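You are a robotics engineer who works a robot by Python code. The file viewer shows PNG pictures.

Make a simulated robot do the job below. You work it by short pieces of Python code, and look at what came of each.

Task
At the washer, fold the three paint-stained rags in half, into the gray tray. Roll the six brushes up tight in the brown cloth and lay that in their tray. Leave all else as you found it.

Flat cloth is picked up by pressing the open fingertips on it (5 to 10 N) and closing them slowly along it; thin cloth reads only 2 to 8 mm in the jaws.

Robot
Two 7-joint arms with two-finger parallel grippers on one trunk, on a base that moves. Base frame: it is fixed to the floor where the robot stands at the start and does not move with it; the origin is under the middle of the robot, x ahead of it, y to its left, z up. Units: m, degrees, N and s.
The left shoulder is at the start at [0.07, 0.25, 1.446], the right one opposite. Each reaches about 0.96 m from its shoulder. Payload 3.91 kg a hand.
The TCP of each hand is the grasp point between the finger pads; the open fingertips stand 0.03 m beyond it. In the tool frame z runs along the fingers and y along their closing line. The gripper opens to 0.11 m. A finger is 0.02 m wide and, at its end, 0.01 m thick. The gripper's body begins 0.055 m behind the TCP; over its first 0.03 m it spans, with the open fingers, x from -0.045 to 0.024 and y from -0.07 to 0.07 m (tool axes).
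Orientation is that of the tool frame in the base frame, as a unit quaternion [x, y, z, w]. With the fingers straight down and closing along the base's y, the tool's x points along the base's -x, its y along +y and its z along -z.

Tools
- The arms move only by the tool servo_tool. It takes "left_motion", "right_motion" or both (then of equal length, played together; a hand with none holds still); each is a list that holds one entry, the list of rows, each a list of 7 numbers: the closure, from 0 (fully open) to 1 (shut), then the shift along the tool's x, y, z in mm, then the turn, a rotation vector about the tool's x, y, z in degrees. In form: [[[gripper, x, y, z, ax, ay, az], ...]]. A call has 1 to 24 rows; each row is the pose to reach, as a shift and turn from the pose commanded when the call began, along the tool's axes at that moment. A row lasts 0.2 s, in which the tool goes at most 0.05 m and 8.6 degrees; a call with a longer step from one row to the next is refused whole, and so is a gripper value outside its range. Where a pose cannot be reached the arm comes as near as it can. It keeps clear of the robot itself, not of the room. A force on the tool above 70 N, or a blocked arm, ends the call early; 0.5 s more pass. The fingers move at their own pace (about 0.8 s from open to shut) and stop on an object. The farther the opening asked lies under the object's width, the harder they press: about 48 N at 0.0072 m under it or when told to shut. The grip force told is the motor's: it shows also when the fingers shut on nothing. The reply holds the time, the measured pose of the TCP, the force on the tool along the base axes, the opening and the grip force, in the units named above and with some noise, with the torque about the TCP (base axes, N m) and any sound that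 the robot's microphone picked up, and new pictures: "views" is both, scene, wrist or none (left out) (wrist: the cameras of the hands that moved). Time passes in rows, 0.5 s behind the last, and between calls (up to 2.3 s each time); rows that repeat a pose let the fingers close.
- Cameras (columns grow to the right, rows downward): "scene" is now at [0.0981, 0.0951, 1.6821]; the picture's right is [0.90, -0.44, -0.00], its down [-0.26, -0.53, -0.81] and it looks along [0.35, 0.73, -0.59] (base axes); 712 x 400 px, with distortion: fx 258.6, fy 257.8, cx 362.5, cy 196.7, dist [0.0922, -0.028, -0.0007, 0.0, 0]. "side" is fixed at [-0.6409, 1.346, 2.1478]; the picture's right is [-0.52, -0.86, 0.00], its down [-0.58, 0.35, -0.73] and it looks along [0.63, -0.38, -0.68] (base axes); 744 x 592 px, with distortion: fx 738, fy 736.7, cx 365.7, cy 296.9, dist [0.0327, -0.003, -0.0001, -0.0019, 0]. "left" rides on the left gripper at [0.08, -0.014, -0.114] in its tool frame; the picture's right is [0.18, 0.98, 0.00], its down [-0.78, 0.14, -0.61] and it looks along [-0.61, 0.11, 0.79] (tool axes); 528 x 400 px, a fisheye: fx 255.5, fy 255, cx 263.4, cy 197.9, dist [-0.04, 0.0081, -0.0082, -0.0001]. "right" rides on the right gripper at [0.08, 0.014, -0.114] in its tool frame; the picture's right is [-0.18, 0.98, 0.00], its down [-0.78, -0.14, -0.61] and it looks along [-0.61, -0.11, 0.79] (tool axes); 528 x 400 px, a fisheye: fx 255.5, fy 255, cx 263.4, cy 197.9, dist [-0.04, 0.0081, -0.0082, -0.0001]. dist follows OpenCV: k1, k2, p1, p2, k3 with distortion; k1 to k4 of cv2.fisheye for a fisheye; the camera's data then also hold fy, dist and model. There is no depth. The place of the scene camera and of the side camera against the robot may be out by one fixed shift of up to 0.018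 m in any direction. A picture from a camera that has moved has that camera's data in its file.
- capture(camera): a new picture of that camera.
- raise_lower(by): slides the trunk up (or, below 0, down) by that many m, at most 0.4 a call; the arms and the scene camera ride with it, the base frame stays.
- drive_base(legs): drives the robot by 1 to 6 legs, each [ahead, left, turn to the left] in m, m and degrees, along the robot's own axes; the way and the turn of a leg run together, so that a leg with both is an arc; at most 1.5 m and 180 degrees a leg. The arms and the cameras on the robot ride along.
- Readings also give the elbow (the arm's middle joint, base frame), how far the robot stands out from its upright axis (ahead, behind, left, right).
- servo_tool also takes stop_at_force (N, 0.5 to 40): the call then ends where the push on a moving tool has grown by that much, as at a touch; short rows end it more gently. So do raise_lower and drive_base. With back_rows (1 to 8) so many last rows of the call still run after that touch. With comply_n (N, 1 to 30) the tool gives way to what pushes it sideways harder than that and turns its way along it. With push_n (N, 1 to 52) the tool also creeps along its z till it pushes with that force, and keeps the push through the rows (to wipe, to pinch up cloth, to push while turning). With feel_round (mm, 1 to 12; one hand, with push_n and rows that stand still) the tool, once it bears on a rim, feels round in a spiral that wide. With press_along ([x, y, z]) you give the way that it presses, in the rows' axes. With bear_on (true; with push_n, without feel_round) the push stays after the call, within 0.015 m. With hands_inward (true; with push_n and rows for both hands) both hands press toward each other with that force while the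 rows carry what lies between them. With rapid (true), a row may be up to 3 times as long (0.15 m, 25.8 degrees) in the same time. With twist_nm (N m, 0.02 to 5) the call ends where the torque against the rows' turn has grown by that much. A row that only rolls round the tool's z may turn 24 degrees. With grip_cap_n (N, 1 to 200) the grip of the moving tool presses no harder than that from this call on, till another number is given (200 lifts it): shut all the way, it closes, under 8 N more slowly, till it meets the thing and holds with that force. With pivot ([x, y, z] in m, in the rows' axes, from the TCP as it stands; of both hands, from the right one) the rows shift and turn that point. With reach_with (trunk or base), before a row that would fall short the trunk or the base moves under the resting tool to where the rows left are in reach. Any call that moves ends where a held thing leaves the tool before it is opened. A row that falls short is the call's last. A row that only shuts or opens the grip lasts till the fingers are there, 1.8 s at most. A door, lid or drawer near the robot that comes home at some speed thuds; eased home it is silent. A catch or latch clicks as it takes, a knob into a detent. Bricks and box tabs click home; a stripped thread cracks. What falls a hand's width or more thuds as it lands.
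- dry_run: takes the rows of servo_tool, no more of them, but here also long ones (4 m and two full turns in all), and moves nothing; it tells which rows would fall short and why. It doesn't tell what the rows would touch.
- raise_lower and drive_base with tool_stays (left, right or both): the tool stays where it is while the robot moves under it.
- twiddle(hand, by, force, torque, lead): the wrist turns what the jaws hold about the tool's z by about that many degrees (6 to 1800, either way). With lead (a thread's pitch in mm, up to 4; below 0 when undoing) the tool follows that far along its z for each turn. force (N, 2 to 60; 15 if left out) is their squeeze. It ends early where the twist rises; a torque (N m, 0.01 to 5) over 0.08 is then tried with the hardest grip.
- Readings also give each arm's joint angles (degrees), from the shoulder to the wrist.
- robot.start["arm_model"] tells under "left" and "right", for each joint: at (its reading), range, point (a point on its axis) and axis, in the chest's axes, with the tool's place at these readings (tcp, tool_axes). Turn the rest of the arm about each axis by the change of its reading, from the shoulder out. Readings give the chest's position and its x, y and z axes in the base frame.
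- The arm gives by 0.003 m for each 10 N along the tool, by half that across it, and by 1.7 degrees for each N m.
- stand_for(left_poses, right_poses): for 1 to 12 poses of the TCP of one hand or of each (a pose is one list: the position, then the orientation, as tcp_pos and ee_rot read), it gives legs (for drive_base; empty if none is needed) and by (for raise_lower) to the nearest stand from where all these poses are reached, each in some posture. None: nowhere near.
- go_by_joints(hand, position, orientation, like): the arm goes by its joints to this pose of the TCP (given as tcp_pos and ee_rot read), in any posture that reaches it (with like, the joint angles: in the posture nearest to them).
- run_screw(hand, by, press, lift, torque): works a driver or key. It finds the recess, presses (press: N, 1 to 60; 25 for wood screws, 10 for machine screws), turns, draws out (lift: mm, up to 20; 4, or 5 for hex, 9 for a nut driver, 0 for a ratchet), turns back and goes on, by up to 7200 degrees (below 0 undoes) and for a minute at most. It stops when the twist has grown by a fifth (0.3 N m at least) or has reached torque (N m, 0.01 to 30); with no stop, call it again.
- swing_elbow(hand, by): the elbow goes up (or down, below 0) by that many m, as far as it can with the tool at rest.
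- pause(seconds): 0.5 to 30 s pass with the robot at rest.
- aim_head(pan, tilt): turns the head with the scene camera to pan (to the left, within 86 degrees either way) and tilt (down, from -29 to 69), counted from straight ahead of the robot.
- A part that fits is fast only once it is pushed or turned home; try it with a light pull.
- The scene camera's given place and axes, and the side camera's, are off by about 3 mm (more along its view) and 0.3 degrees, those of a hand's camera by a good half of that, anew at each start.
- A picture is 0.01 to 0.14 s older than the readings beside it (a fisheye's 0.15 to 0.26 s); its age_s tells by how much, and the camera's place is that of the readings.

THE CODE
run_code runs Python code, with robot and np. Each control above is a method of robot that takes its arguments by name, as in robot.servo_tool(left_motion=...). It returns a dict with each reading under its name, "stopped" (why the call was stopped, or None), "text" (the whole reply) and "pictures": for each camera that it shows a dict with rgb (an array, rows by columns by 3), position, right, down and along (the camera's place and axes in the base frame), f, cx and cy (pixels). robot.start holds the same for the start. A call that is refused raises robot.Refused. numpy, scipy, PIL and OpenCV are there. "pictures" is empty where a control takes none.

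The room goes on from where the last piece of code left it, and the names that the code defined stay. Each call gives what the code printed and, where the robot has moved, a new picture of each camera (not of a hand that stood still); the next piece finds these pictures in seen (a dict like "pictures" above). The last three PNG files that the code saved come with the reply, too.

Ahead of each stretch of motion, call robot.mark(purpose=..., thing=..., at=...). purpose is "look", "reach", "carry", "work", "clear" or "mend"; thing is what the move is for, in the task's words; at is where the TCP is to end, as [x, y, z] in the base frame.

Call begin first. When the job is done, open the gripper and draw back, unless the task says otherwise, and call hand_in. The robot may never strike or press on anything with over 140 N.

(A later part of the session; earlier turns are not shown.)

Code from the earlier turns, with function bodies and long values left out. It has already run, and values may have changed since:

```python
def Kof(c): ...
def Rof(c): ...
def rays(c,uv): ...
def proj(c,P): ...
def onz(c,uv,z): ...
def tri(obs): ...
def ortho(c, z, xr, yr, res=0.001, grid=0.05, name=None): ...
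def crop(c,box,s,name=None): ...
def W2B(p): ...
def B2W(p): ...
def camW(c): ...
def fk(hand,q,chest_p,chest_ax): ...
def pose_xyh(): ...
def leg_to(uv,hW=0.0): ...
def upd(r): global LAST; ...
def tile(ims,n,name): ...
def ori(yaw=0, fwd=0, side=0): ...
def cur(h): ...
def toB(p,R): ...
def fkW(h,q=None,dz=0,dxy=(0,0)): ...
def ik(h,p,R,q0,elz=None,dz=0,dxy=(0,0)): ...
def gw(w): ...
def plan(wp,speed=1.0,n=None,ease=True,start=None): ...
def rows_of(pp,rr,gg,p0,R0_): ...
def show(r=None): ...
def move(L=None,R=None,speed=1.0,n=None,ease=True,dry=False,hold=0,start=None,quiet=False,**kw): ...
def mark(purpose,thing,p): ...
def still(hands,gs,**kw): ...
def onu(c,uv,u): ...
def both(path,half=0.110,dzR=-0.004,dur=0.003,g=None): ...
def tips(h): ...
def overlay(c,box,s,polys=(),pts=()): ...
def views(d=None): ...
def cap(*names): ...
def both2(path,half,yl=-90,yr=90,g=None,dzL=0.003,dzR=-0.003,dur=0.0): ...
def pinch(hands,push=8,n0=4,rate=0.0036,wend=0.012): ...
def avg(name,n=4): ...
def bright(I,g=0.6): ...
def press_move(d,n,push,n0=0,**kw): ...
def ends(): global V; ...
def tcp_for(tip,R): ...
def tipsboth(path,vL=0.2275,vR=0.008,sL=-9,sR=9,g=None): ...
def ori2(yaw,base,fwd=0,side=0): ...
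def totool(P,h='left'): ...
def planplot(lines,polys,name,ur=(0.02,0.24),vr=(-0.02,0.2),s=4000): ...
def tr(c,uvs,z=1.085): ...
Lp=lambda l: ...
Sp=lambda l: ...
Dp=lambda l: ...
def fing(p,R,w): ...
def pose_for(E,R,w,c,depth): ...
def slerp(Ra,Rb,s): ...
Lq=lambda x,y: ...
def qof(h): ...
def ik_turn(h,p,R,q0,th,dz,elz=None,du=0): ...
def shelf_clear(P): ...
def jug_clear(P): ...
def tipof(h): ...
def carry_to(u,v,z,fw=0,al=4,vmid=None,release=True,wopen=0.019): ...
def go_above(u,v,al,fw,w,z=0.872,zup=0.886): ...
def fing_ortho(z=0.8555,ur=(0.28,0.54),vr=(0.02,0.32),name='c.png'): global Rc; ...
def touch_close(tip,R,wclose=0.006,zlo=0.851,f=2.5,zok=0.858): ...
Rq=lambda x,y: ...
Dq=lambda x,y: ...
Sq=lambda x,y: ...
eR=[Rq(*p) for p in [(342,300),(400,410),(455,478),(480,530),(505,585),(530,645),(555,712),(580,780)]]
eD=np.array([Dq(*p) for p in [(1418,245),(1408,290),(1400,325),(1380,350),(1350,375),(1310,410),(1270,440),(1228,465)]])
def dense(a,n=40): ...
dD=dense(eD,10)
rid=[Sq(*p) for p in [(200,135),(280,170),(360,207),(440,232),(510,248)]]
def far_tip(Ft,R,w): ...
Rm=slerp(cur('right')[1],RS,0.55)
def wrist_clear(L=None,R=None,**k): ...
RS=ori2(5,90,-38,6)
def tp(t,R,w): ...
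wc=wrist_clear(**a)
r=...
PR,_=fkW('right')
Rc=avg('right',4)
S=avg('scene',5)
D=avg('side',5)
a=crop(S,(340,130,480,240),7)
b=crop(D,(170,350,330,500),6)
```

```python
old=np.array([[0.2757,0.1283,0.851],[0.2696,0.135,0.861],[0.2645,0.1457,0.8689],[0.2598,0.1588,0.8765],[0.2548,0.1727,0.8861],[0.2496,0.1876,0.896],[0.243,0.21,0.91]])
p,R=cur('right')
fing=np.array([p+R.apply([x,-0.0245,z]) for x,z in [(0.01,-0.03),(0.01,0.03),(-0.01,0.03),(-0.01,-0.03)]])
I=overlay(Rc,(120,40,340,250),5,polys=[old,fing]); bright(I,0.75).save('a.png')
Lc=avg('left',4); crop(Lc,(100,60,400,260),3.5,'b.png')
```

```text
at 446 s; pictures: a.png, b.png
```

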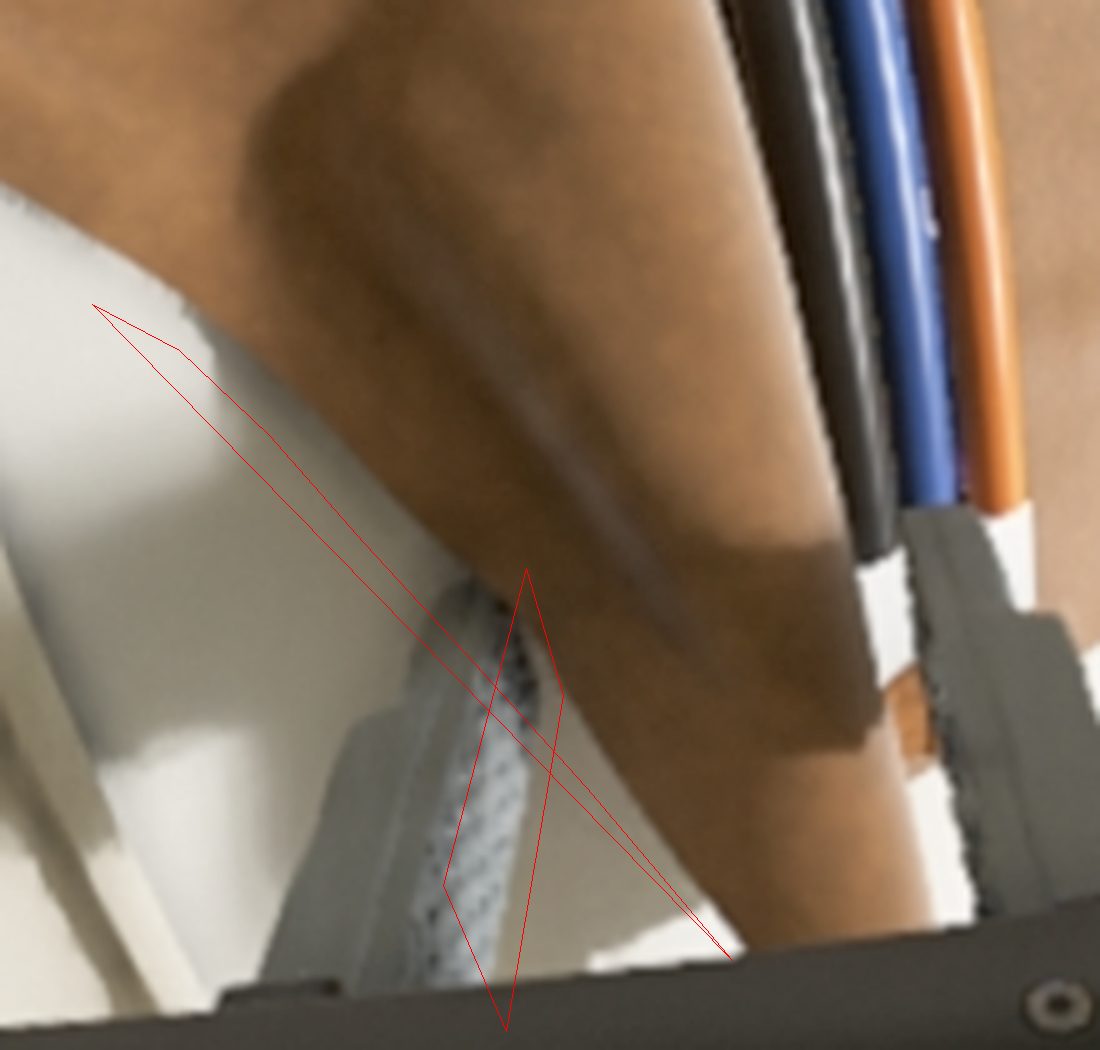

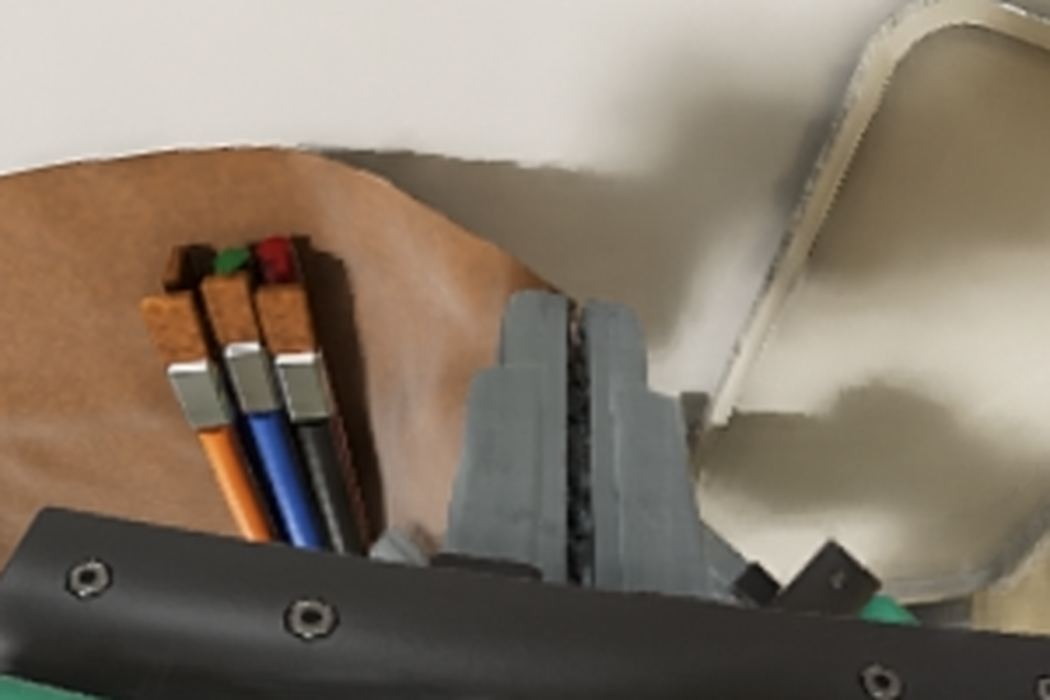

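```python
r=move(R=[far_tip((0.2475,0.198,0.862),RS,0.056)],n=3,hold=2)
Rc=avg('right',4); S=avg('scene',5); D=avg('side',5)
p,R=cur('right')
I=overlay(Rc,(120,40,340,250),5,polys=[old]); bright(I,0.75).save('b.png')
a=crop(S,(340,130,480,240),7); b=crop(D,(170,350,330,500),6); tile([a,b],2,'a.png')
```

```text
L [0.2225 0.2911 0.9503] z [ 0.2  -0.26 -0.94] y [ 0.98 -0.    0.21] F [ 0.6 -0.4 -0.7] w 0.0017 gf 47.9 q [ 108   30 -109  103   99  -58  -28] el [-0.01  0.65  1.21]
R [0.2445 0.1947 0.9029] z [-0.62  0.05 -0.78] y [-0.78 -0.07  0.62] F [ 0.2 -0.1 -0.1] w 0.0571 gf 0.0 q [  83   17  -87   67  118 -105  -31] el [ 0.14 -0.12  1.07]
t 446.8 chest z 1.1113 stopped None ["right joints allow a turn about the tool's z of: [220.0, -140.0]", 'stops so far: 1']
at 447 s; pictures: scene, right, side, b.png, a.png
```

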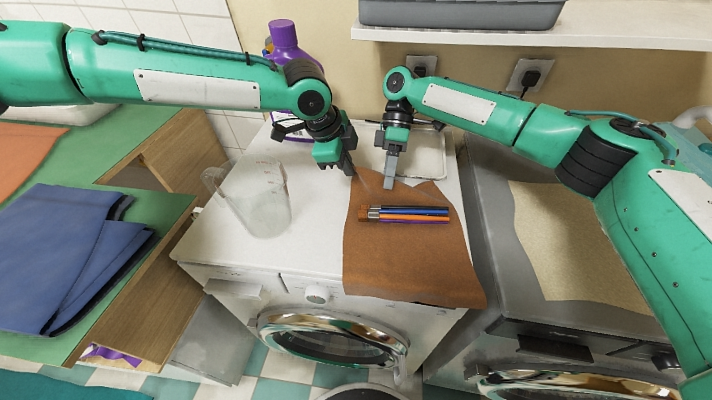

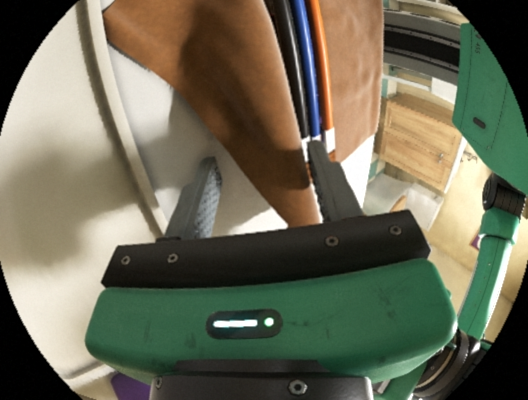

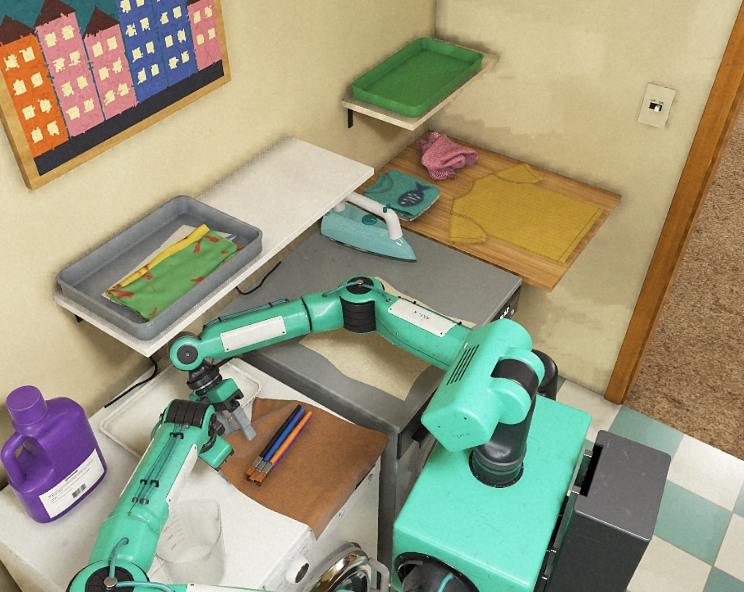

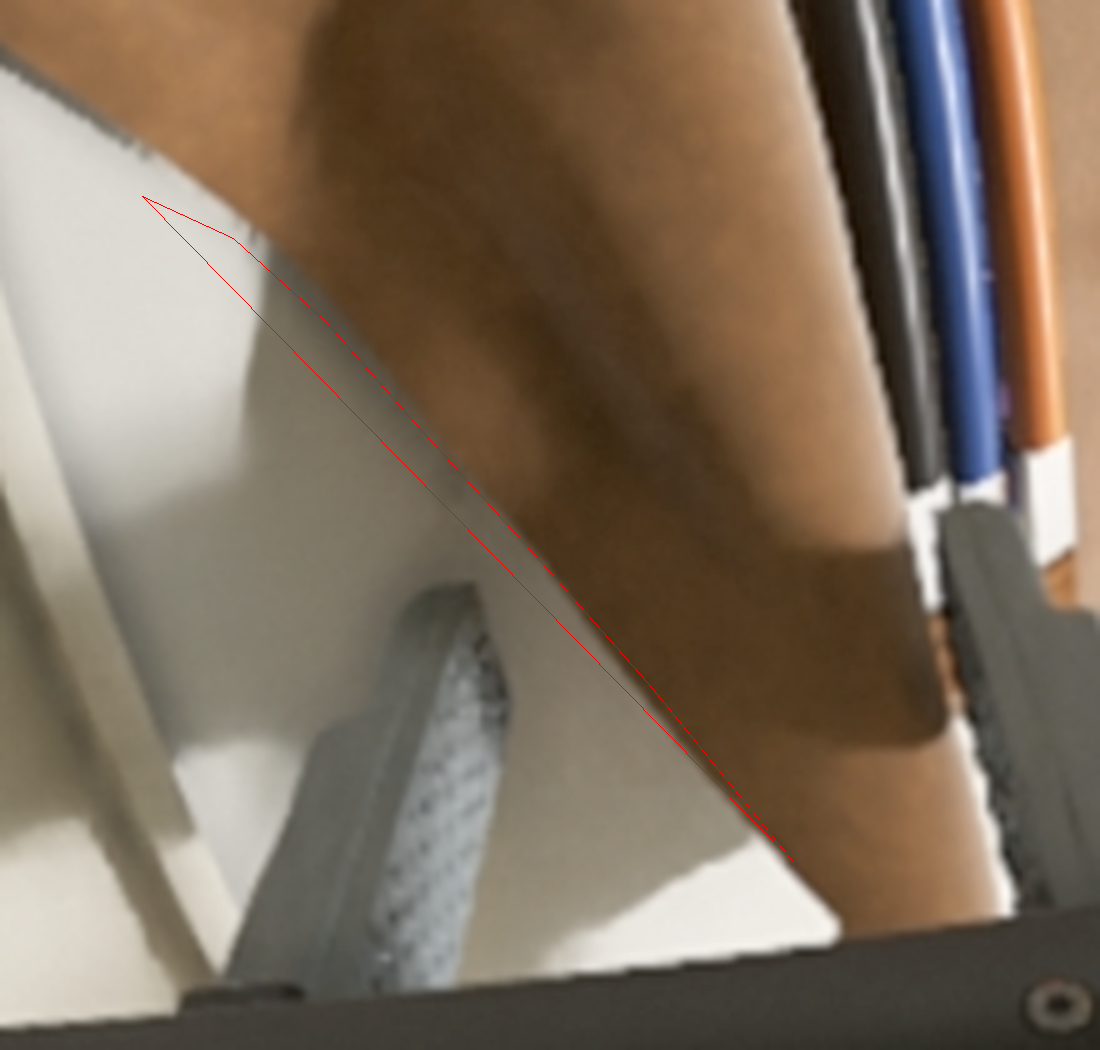

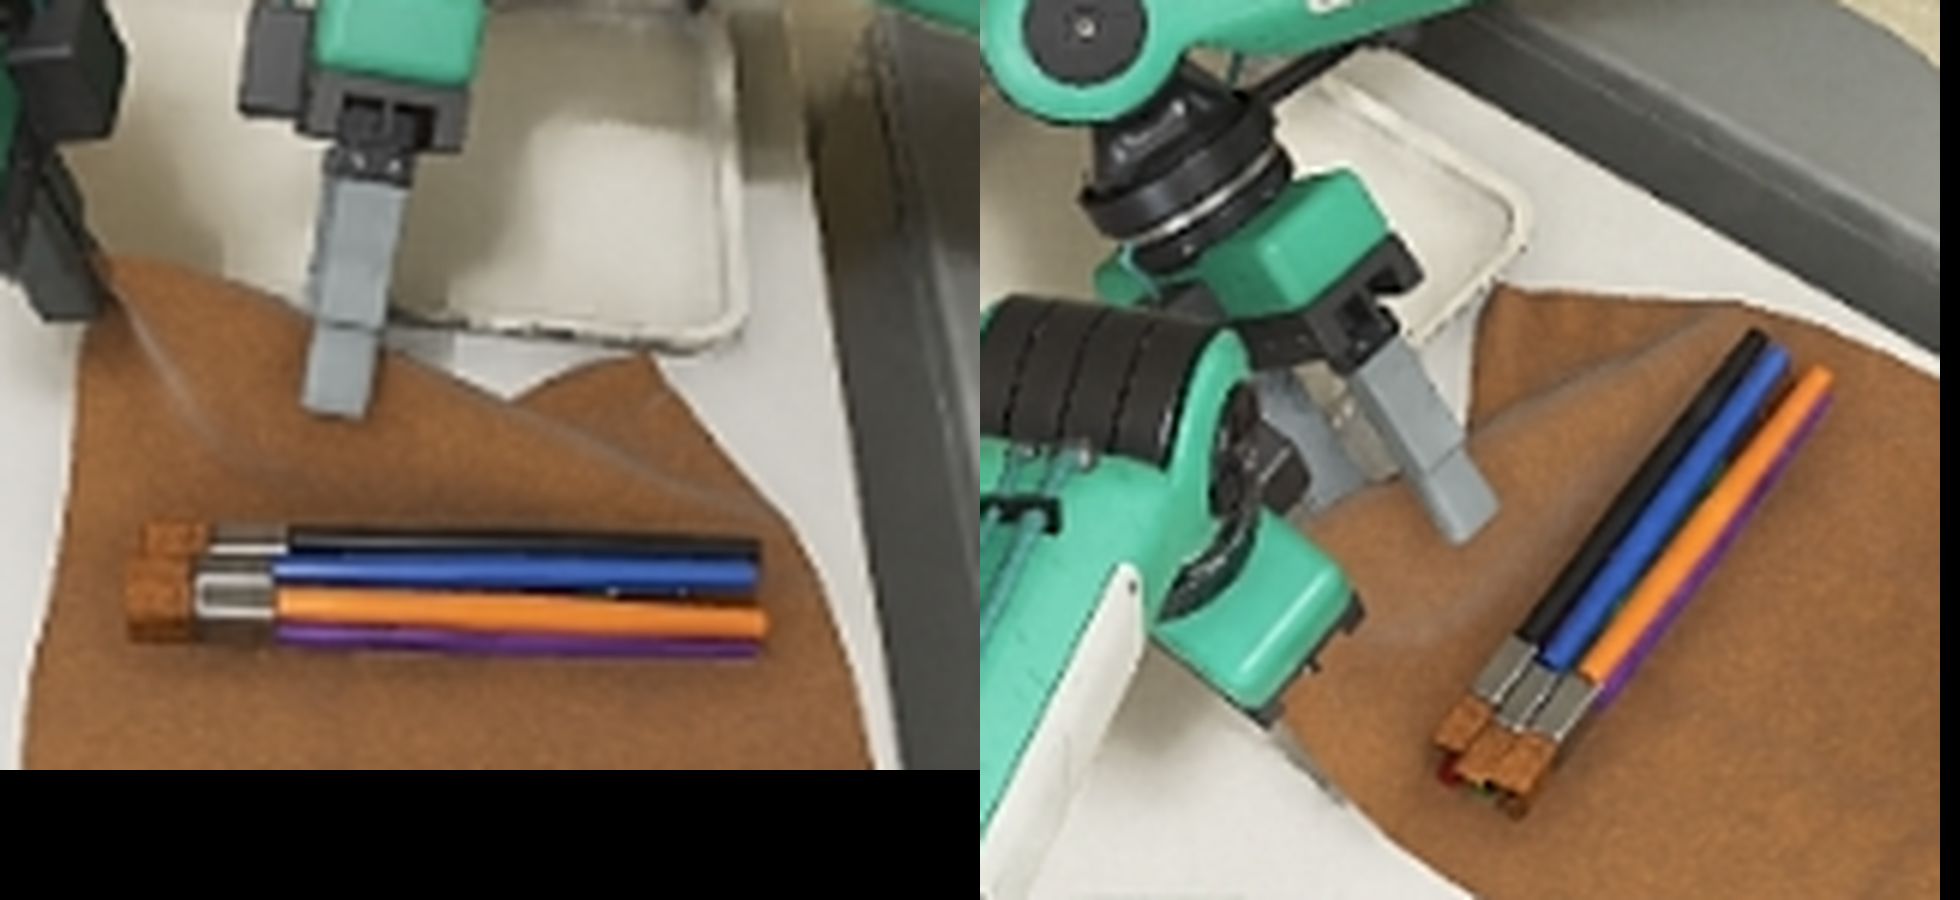

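```python
mark('work','brown cloth',far_tip((0.229,0.11,0.887),RS,0.03)[0])
a=dict(R=[far_tip((0.238,0.198,0.860),RS,0.054),far_tip((0.2315,0.197,0.872),RS,0.047),far_tip((0.229,0.19,0.891),RS,0.04),far_tip((0.2235,0.168,0.889),RS,0.033),far_tip((0.2255,0.14,0.887),RS,0.03)])
print(wrist_clear(**a))
r=move(n=10,dry=True,**a)
if 'every row' in r['text']: r=move(n=10,**a)
Rc=avg('right',4); S=avg('scene',5); D=avg('side',5)
bright(crop(Rc,(100,0,400,260),3.5),0.8).save('b.png')
a=crop(S,(340,130,480,240),7); b=crop(D,(170,350,330,500),6); tile([a,b],2,'a.png')
```

```text
{'right': array([0.101, 0.087, 0.076, 0.078, 0.081, 0.082, 0.083])}
10 rows: every row is in reach
L [0.2226 0.291  0.9503] z [ 0.2  -0.26 -0.94] y [ 0.98 -0.    0.21] F [ 0.7 -0.2 -0.6] w 0.0017 gf 48.1 q [ 108   30 -109  103   99  -58  -29] el [-0.01  0.65  1.21]
R [0.2322 0.1379 0.9192] z [-0.62  0.05 -0.78] y [-0.78 -0.07  0.62] F [ 0.2  0.1 -0.1] w 0.031 gf 0.0 q [  84   26  -86   76  119 -107  -30] el [ 0.13 -0.17  1.07]
t 449.4 chest z 1.1102 stopped None ["right joints allow a turn about the tool's z of: [230.0, -140.0]", 'stops so far: 1']
at 449 s; pictures: scene, right, side, b.png, a.png
```

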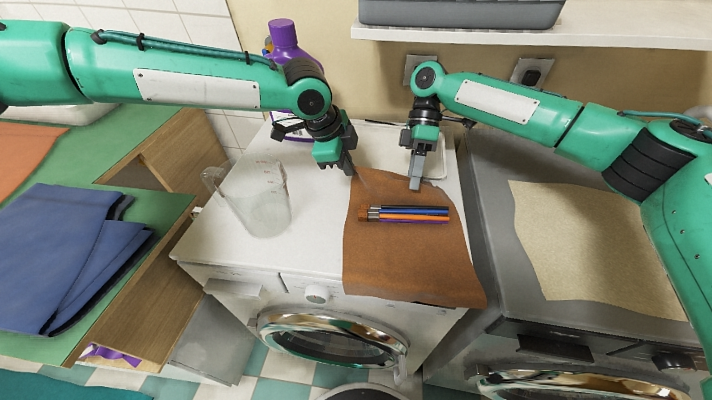

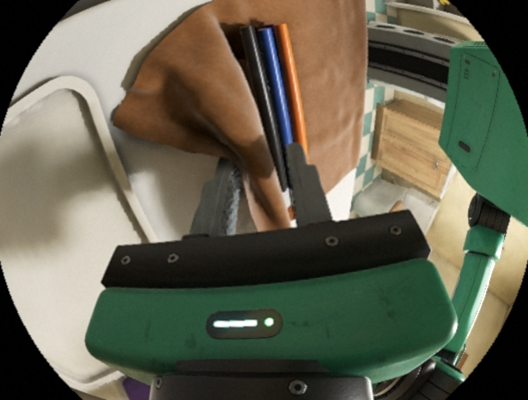

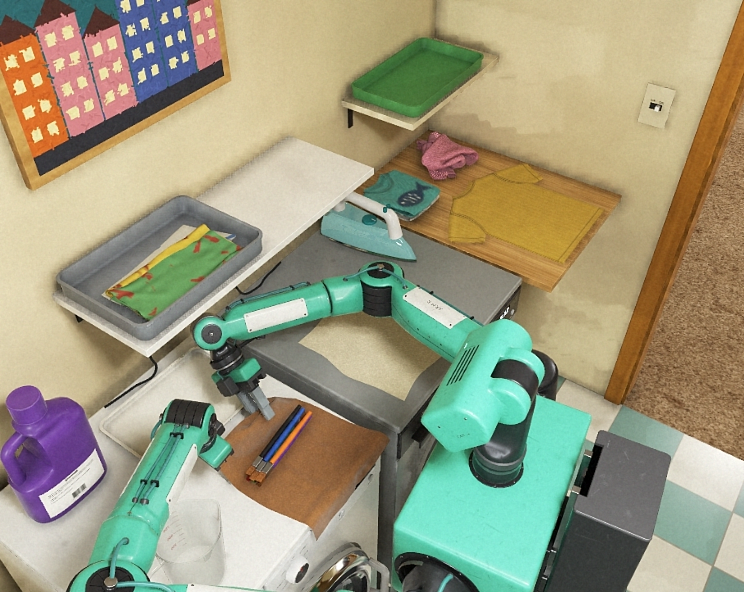

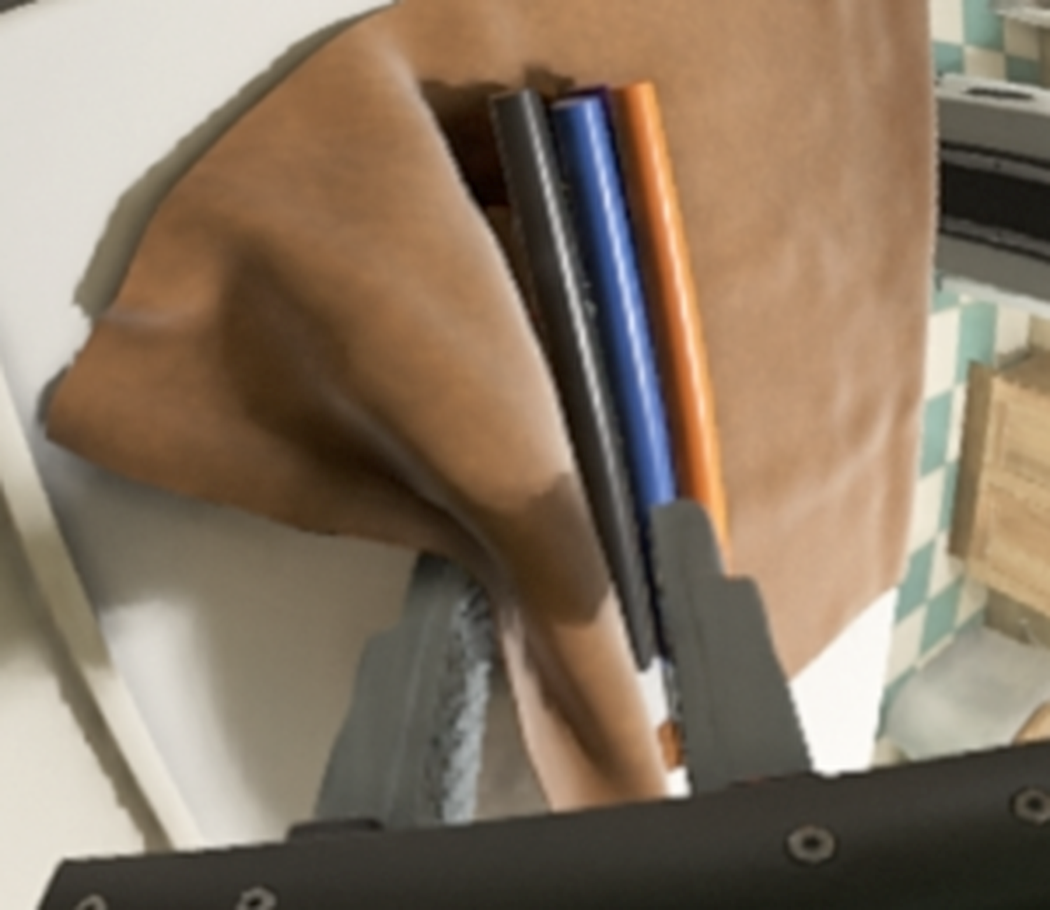

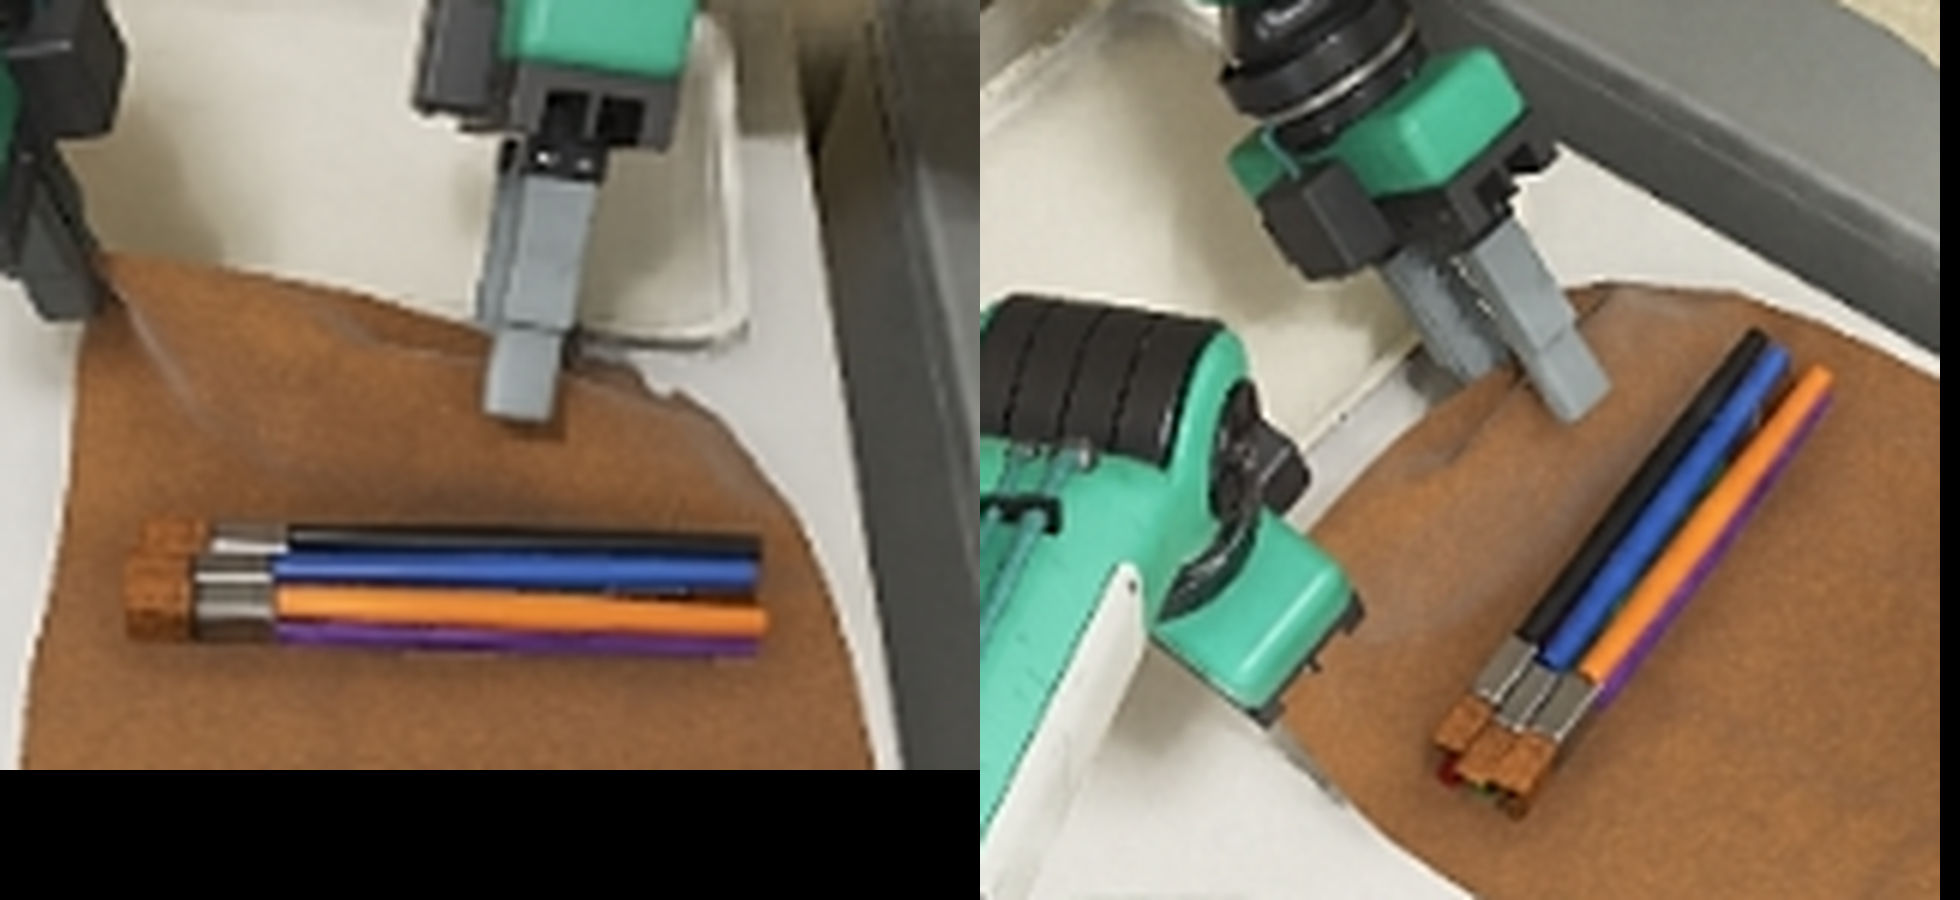

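```python
RS2=ori2(5,90,-41,20)
Rm=slerp(RS,RS2,0.55)
mark('work','brown cloth',far_tip((0.236,0.142,0.917),RS2,0.024)[0])
a=dict(R=[far_tip((0.229,0.141,0.903),Rm,0.029),far_tip((0.2345,0.142,0.917),RS2,0.026)])
wc=wrist_clear(**a); print(wc)
r=move(n=6,dry=True,**a)
if 'every row' in r['text'] and wc['right'].min()>0.06: r=move(n=6,**a)
Rc=avg('right',4); S=avg('scene',5); D=avg('side',5)
bright(crop(Rc,(100,0,400,260),3.5),0.8).save('b.png')
a=crop(S,(340,130,480,240),7); b=crop(D,(170,350,330,500),6); tile([a,b],2,'a.png')
```

```text
{'right': array([0.082, 0.079, 0.077, 0.075, 0.073, 0.072, 0.07 ])}
6 rows: every row is in reach
L [0.2226 0.2909 0.9502] z [ 0.2  -0.26 -0.94] y [ 0.98 -0.    0.21] F [ 0.5 -0.2 -0.7] w 0.0017 gf 48.0 q [ 108   30 -109  103   99  -58  -28] el [-0.01  0.65  1.21]
R [0.2434 0.1316 0.9471] z [-0.64  0.29 -0.71] y [-0.76 -0.06  0.65] F [ 0.1  0.1 -0.4] w 0.0249 gf 0.1 q [  82   30  -81   76  126 -101  -29] el [ 0.12 -0.21  1.07]
t 451.0 chest z 1.1107 stopped None ["right joints allow a turn about the tool's z of: [220.0, -150.0]", 'stops so far: 1']
at 451 s; pictures: scene, right, side, b.png, a.png
```

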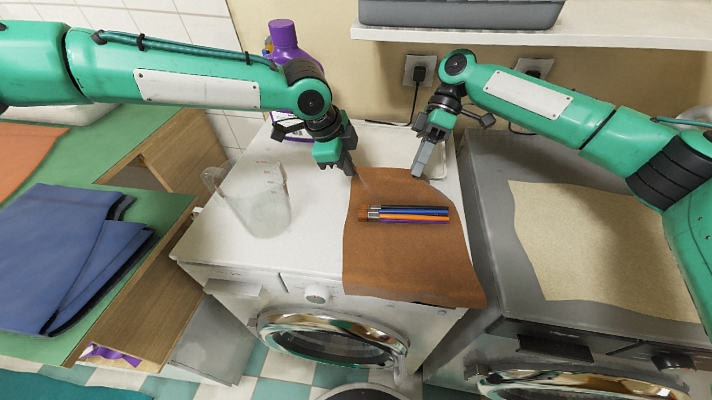

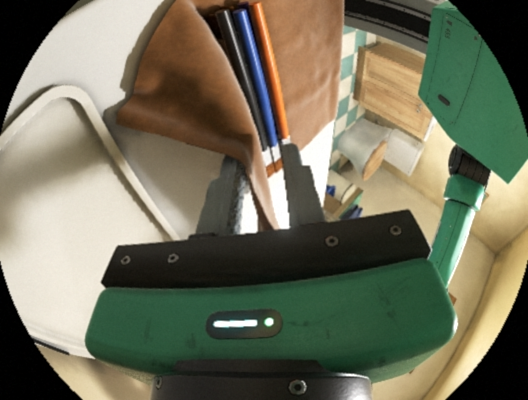

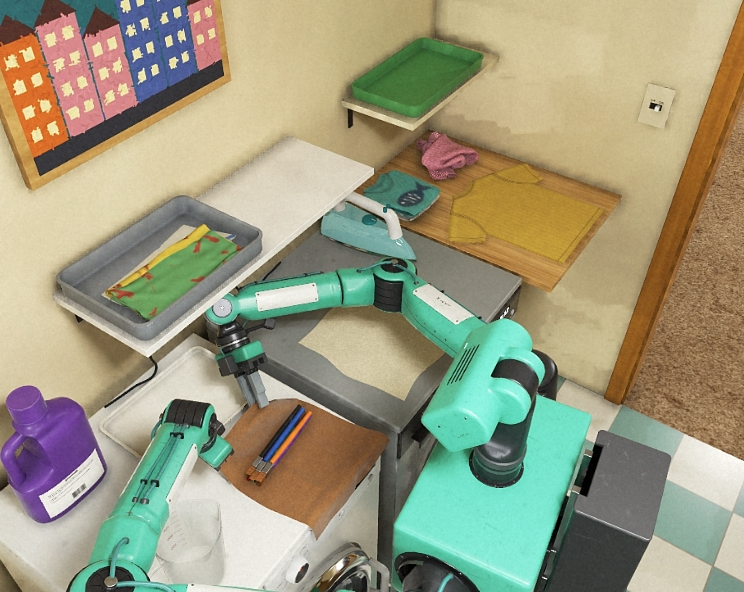

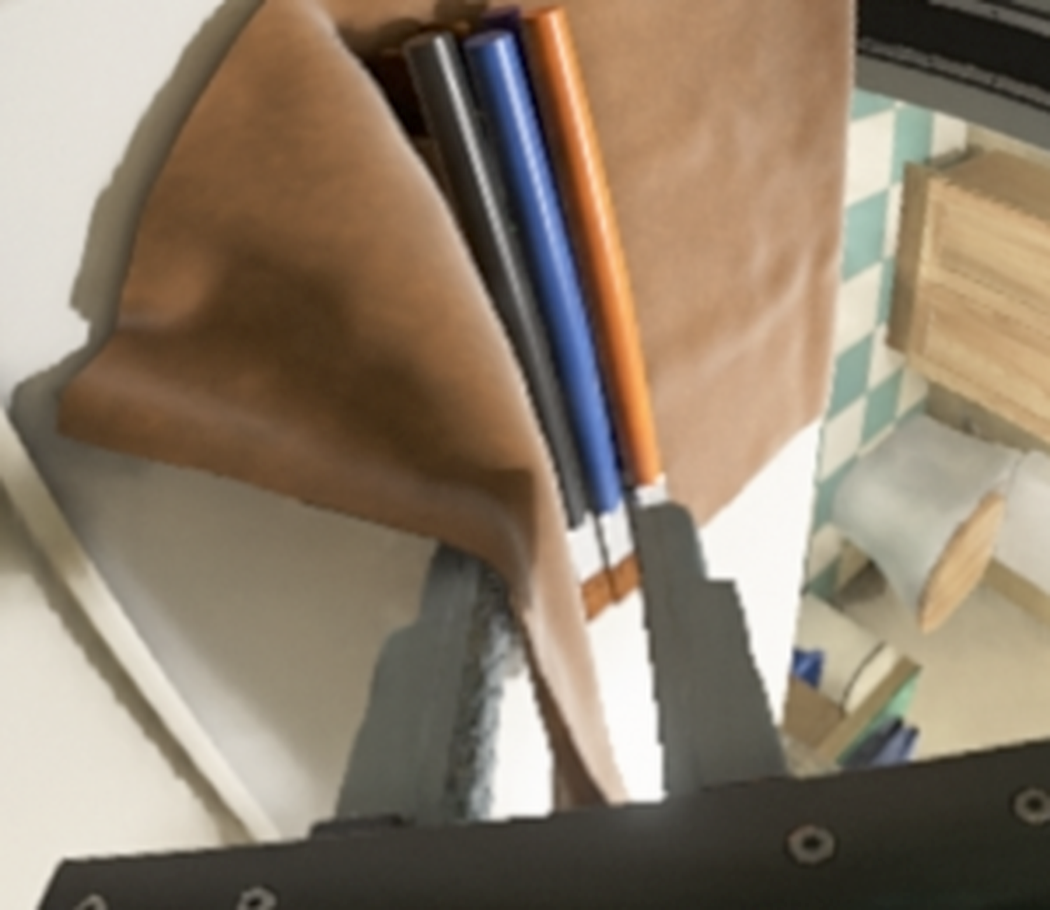

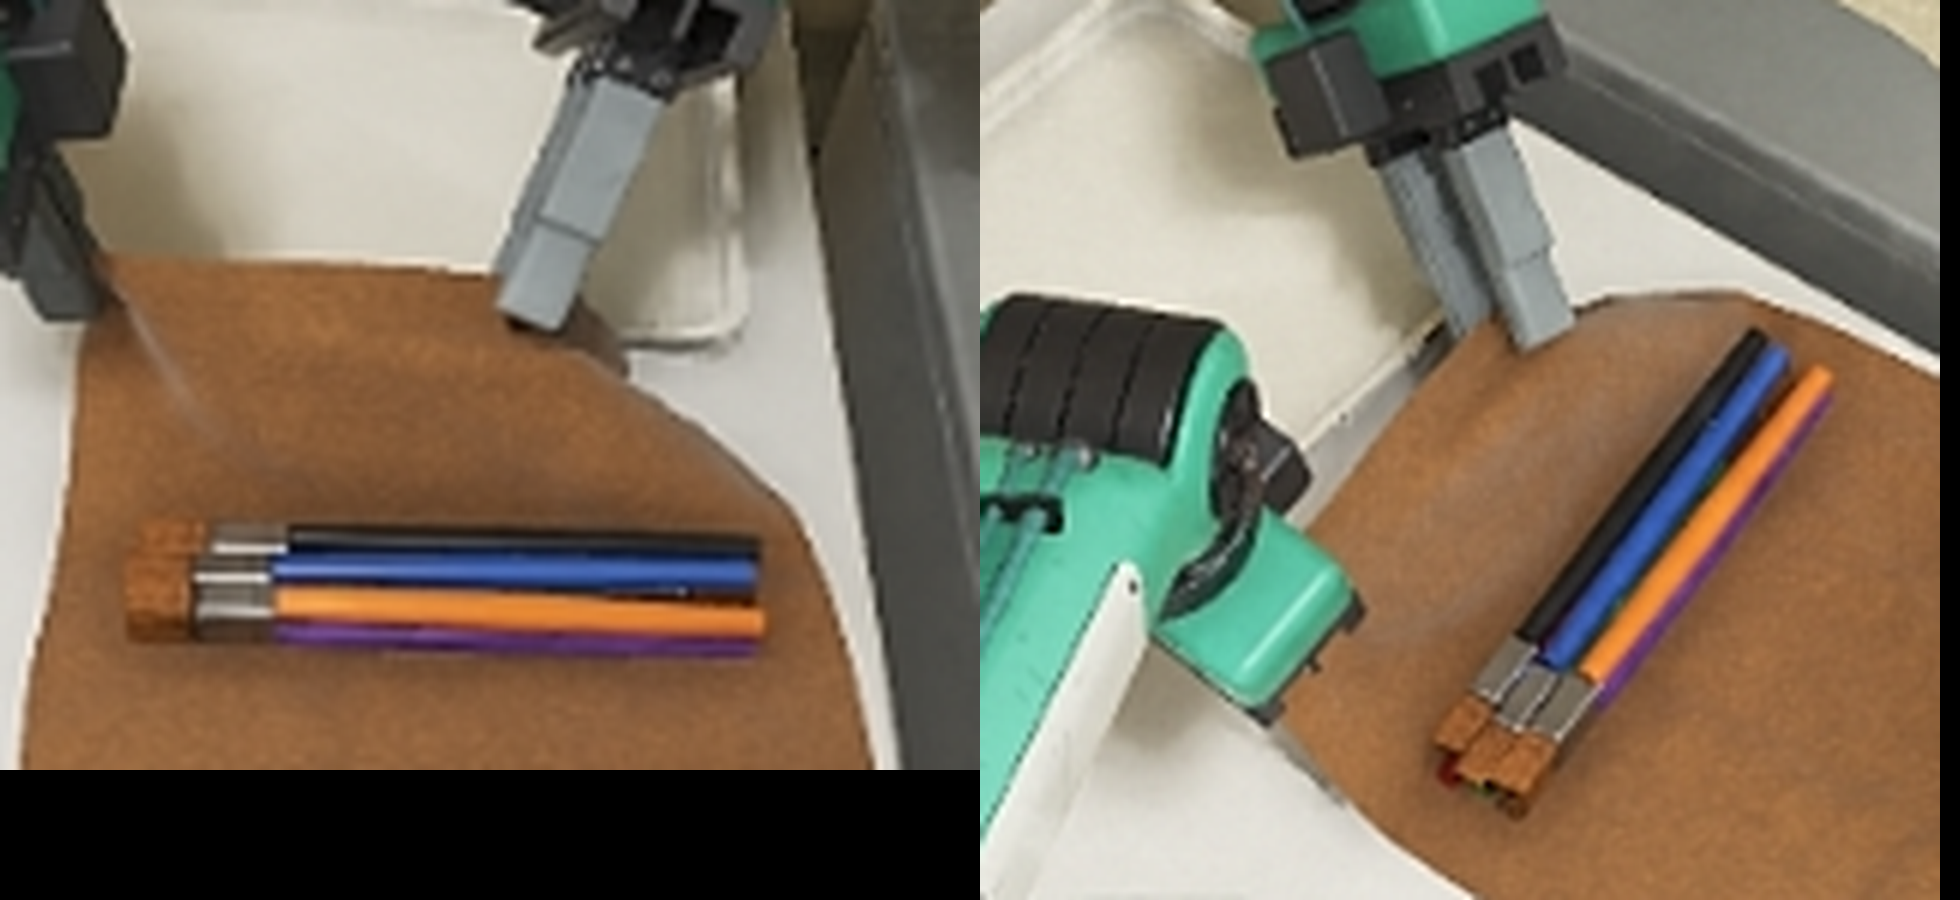

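```python
mark('work','brown cloth',far_tip((0.228,0.092,0.902),RS2,0.024)[0])
a=dict(R=[far_tip((0.232,0.125,0.913),RS2,0.026),far_tip((0.2285,0.092,0.902),RS2,0.026)])
wc=wrist_clear(**a); print(wc)
r=move(n=7,dry=True,**a)
if 'every row' in r['text'] and wc['right'].min()>0.06: r=move(n=7,**a)
Rc=avg('right',4); S=avg('scene',5); D=avg('side',5)
bright(crop(Rc,(100,0,400,260),3.5),0.8).save('b.png')
a=crop(S,(340,130,480,240),7); b=crop(D,(170,350,330,500),6); tile([a,b],2,'a.png')
```

```text
{'right': array([0.073, 0.077, 0.081, 0.085])}
7 rows: every row is in reach
L [0.2226 0.2906 0.9503] z [ 0.2  -0.26 -0.94] y [ 0.98 -0.    0.21] F [ 0.5 -0.2 -0.8] w 0.0017 gf 47.7 q [ 108   30 -109  103   99  -58  -29] el [-0.01  0.65  1.21]
R [0.2385 0.0831 0.9318] z [-0.65  0.28 -0.71] y [-0.75 -0.07  0.66] F [ 0.1  0.2 -0.2] w 0.0249 gf 0.1 q [  80   36  -80   79  126 -103  -31] el [ 0.11 -0.24  1.06]
t 453.4 chest z 1.1107 stopped None ["right joints allow a turn about the tool's z of: [230.0, -140.0]", 'stops so far: 1']
at 454 s; pictures: scene, right, side, b.png, a.png
```

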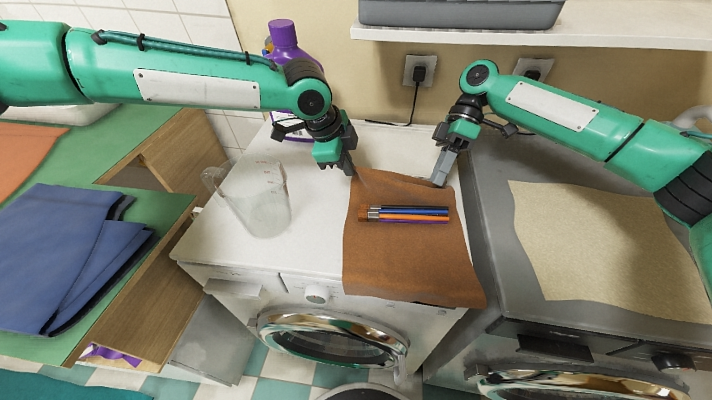

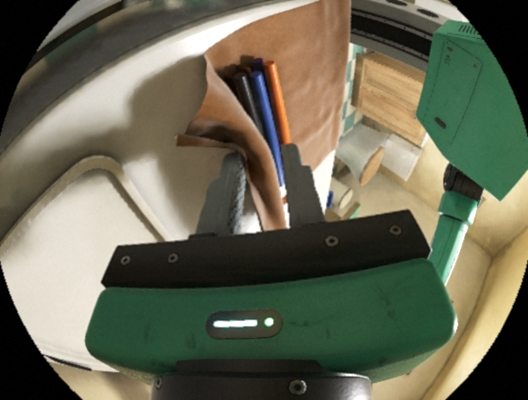

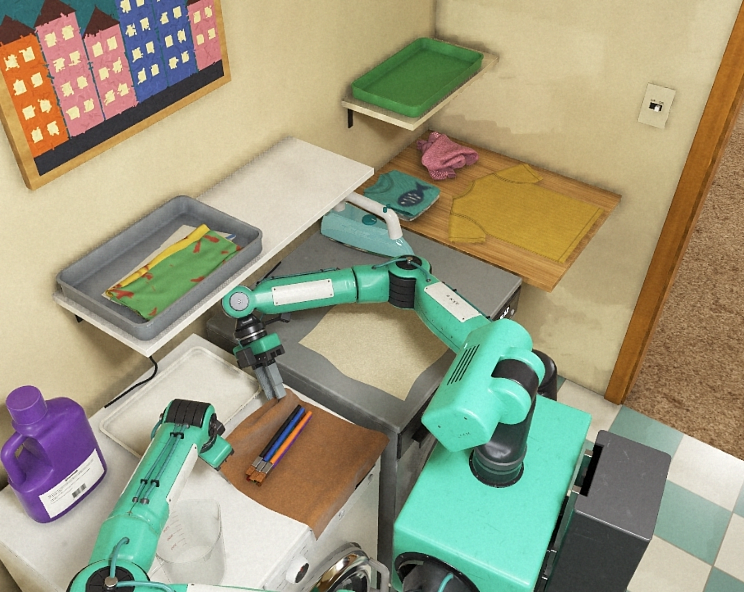

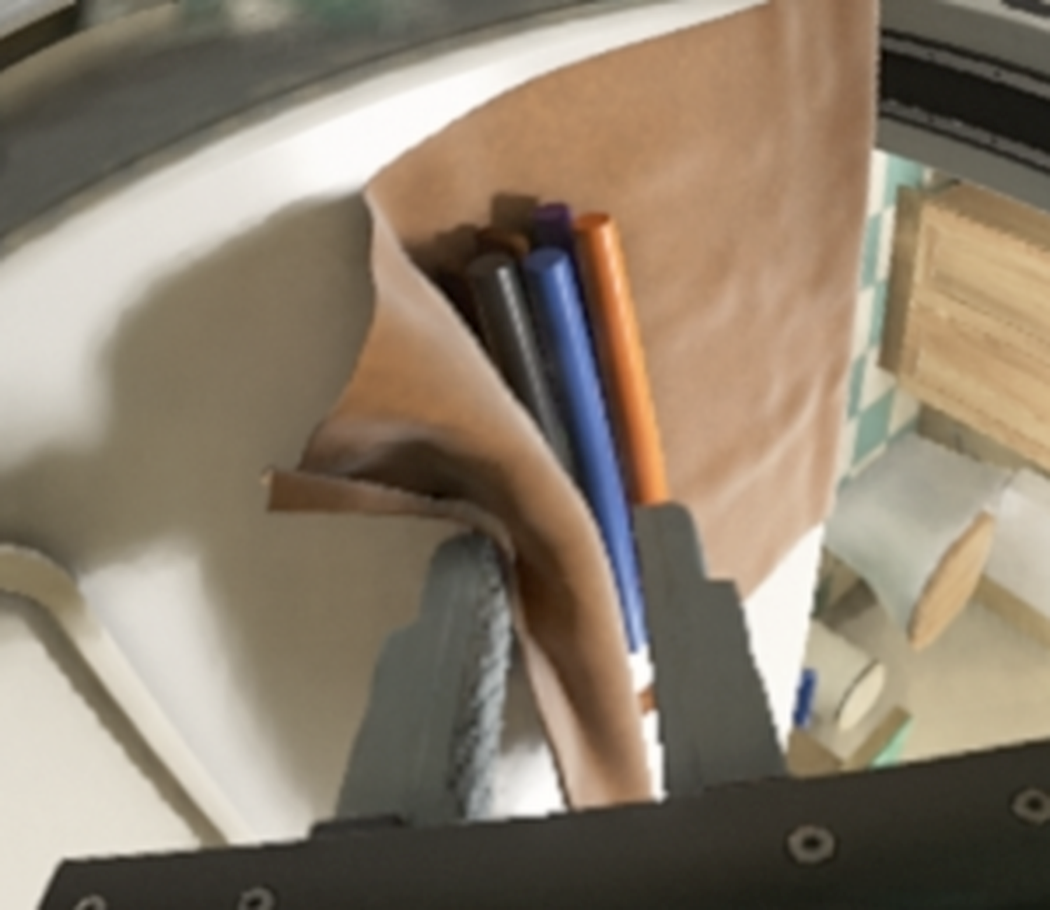

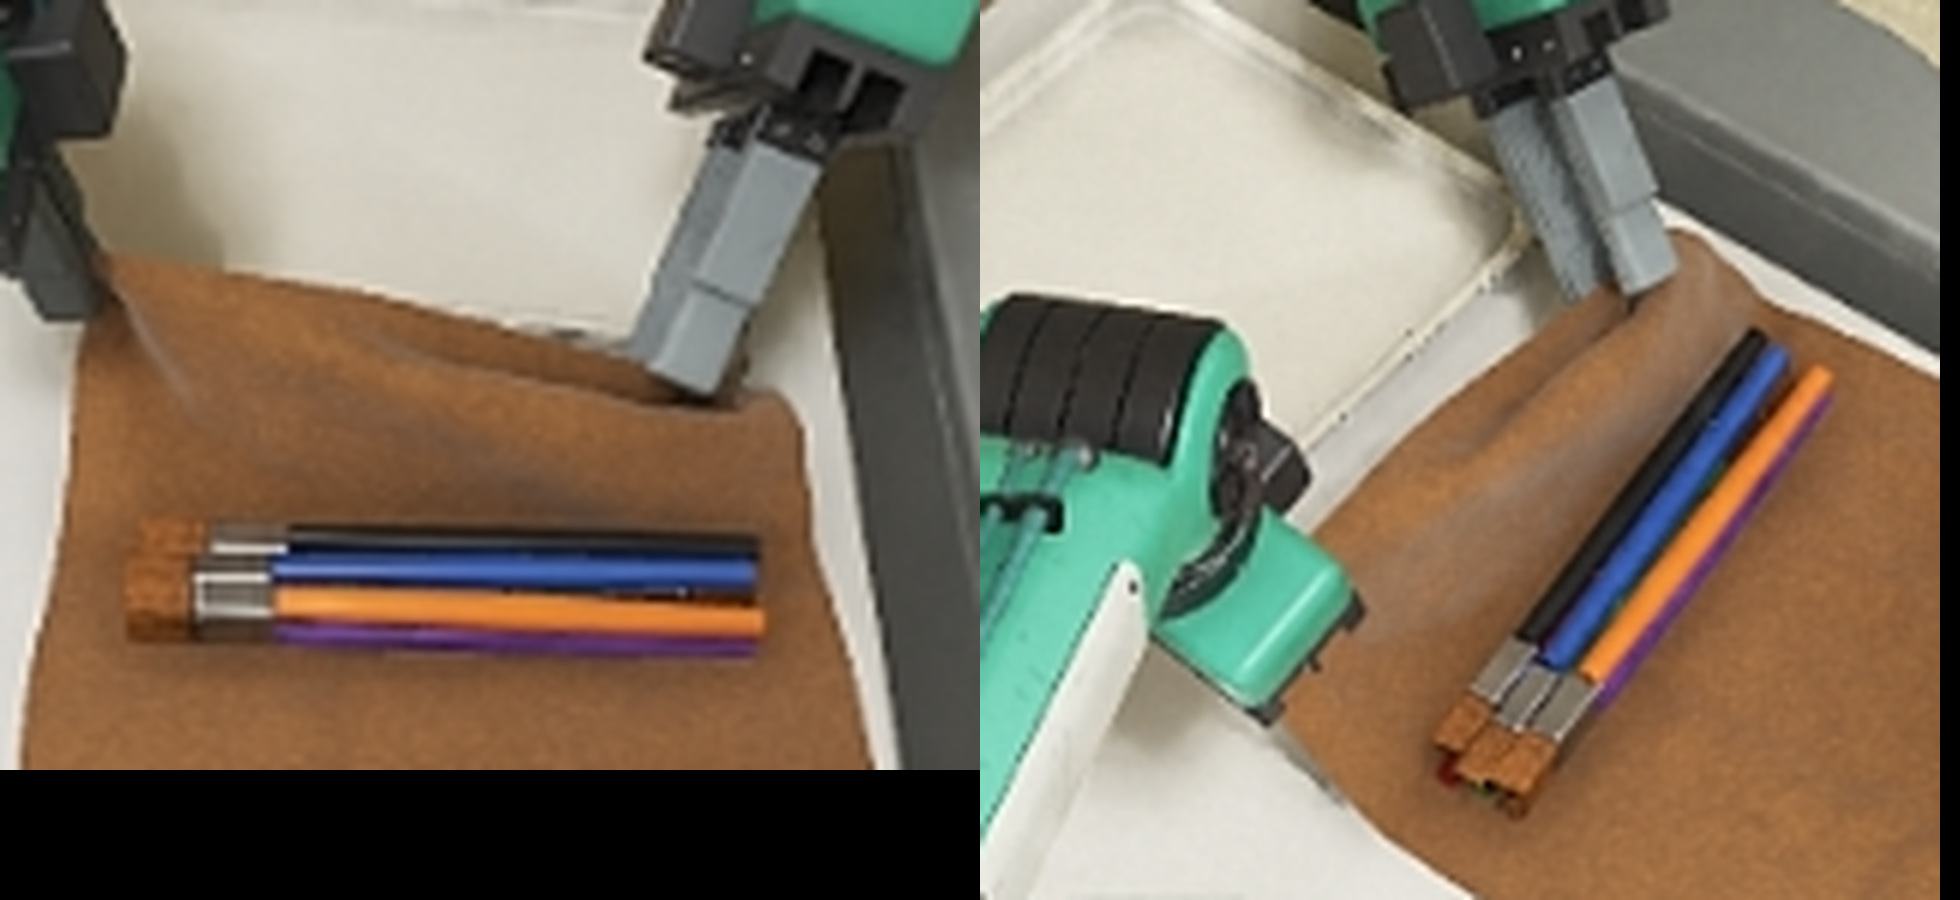

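```python
import inspect
cs=avg('scene',4); cd=avg('side',4); cr=avg('right',4); cl=avg('left',4)
a=crop(cs,(340,130,480,240),6,'a.png'); b=crop(cd,(170,350,330,500),5,'b.png')
from PIL import Image
Image.fromarray(np.hstack([cr['rgb'],cl['rgb']]).astype(np.uint8)).resize((1584,600)).save('c.png')
show()
```

```text
L [0.2226 0.2906 0.9503] z [ 0.2  -0.26 -0.94] y [ 0.98 -0.    0.21] F [ 0.5 -0.2 -0.8] w 0.0017 gf 47.7 q [ 108   30 -109  103   99  -58  -29] el [-0.01  0.65  1.21]
R [0.2385 0.0831 0.9318] z [-0.65  0.28 -0.71] y [-0.75 -0.07  0.66] F [ 0.1  0.2 -0.2] w 0.0249 gf 0.1 q [  80   36  -80   79  126 -103  -31] el [ 0.11 -0.24  1.06]
t 453.4 chest z 1.1107 stopped None ["right joints allow a turn about the tool's z of: [230.0, -140.0]", 'stops so far: 1']
at 454 s; pictures: a.png, b.png, c.png
```

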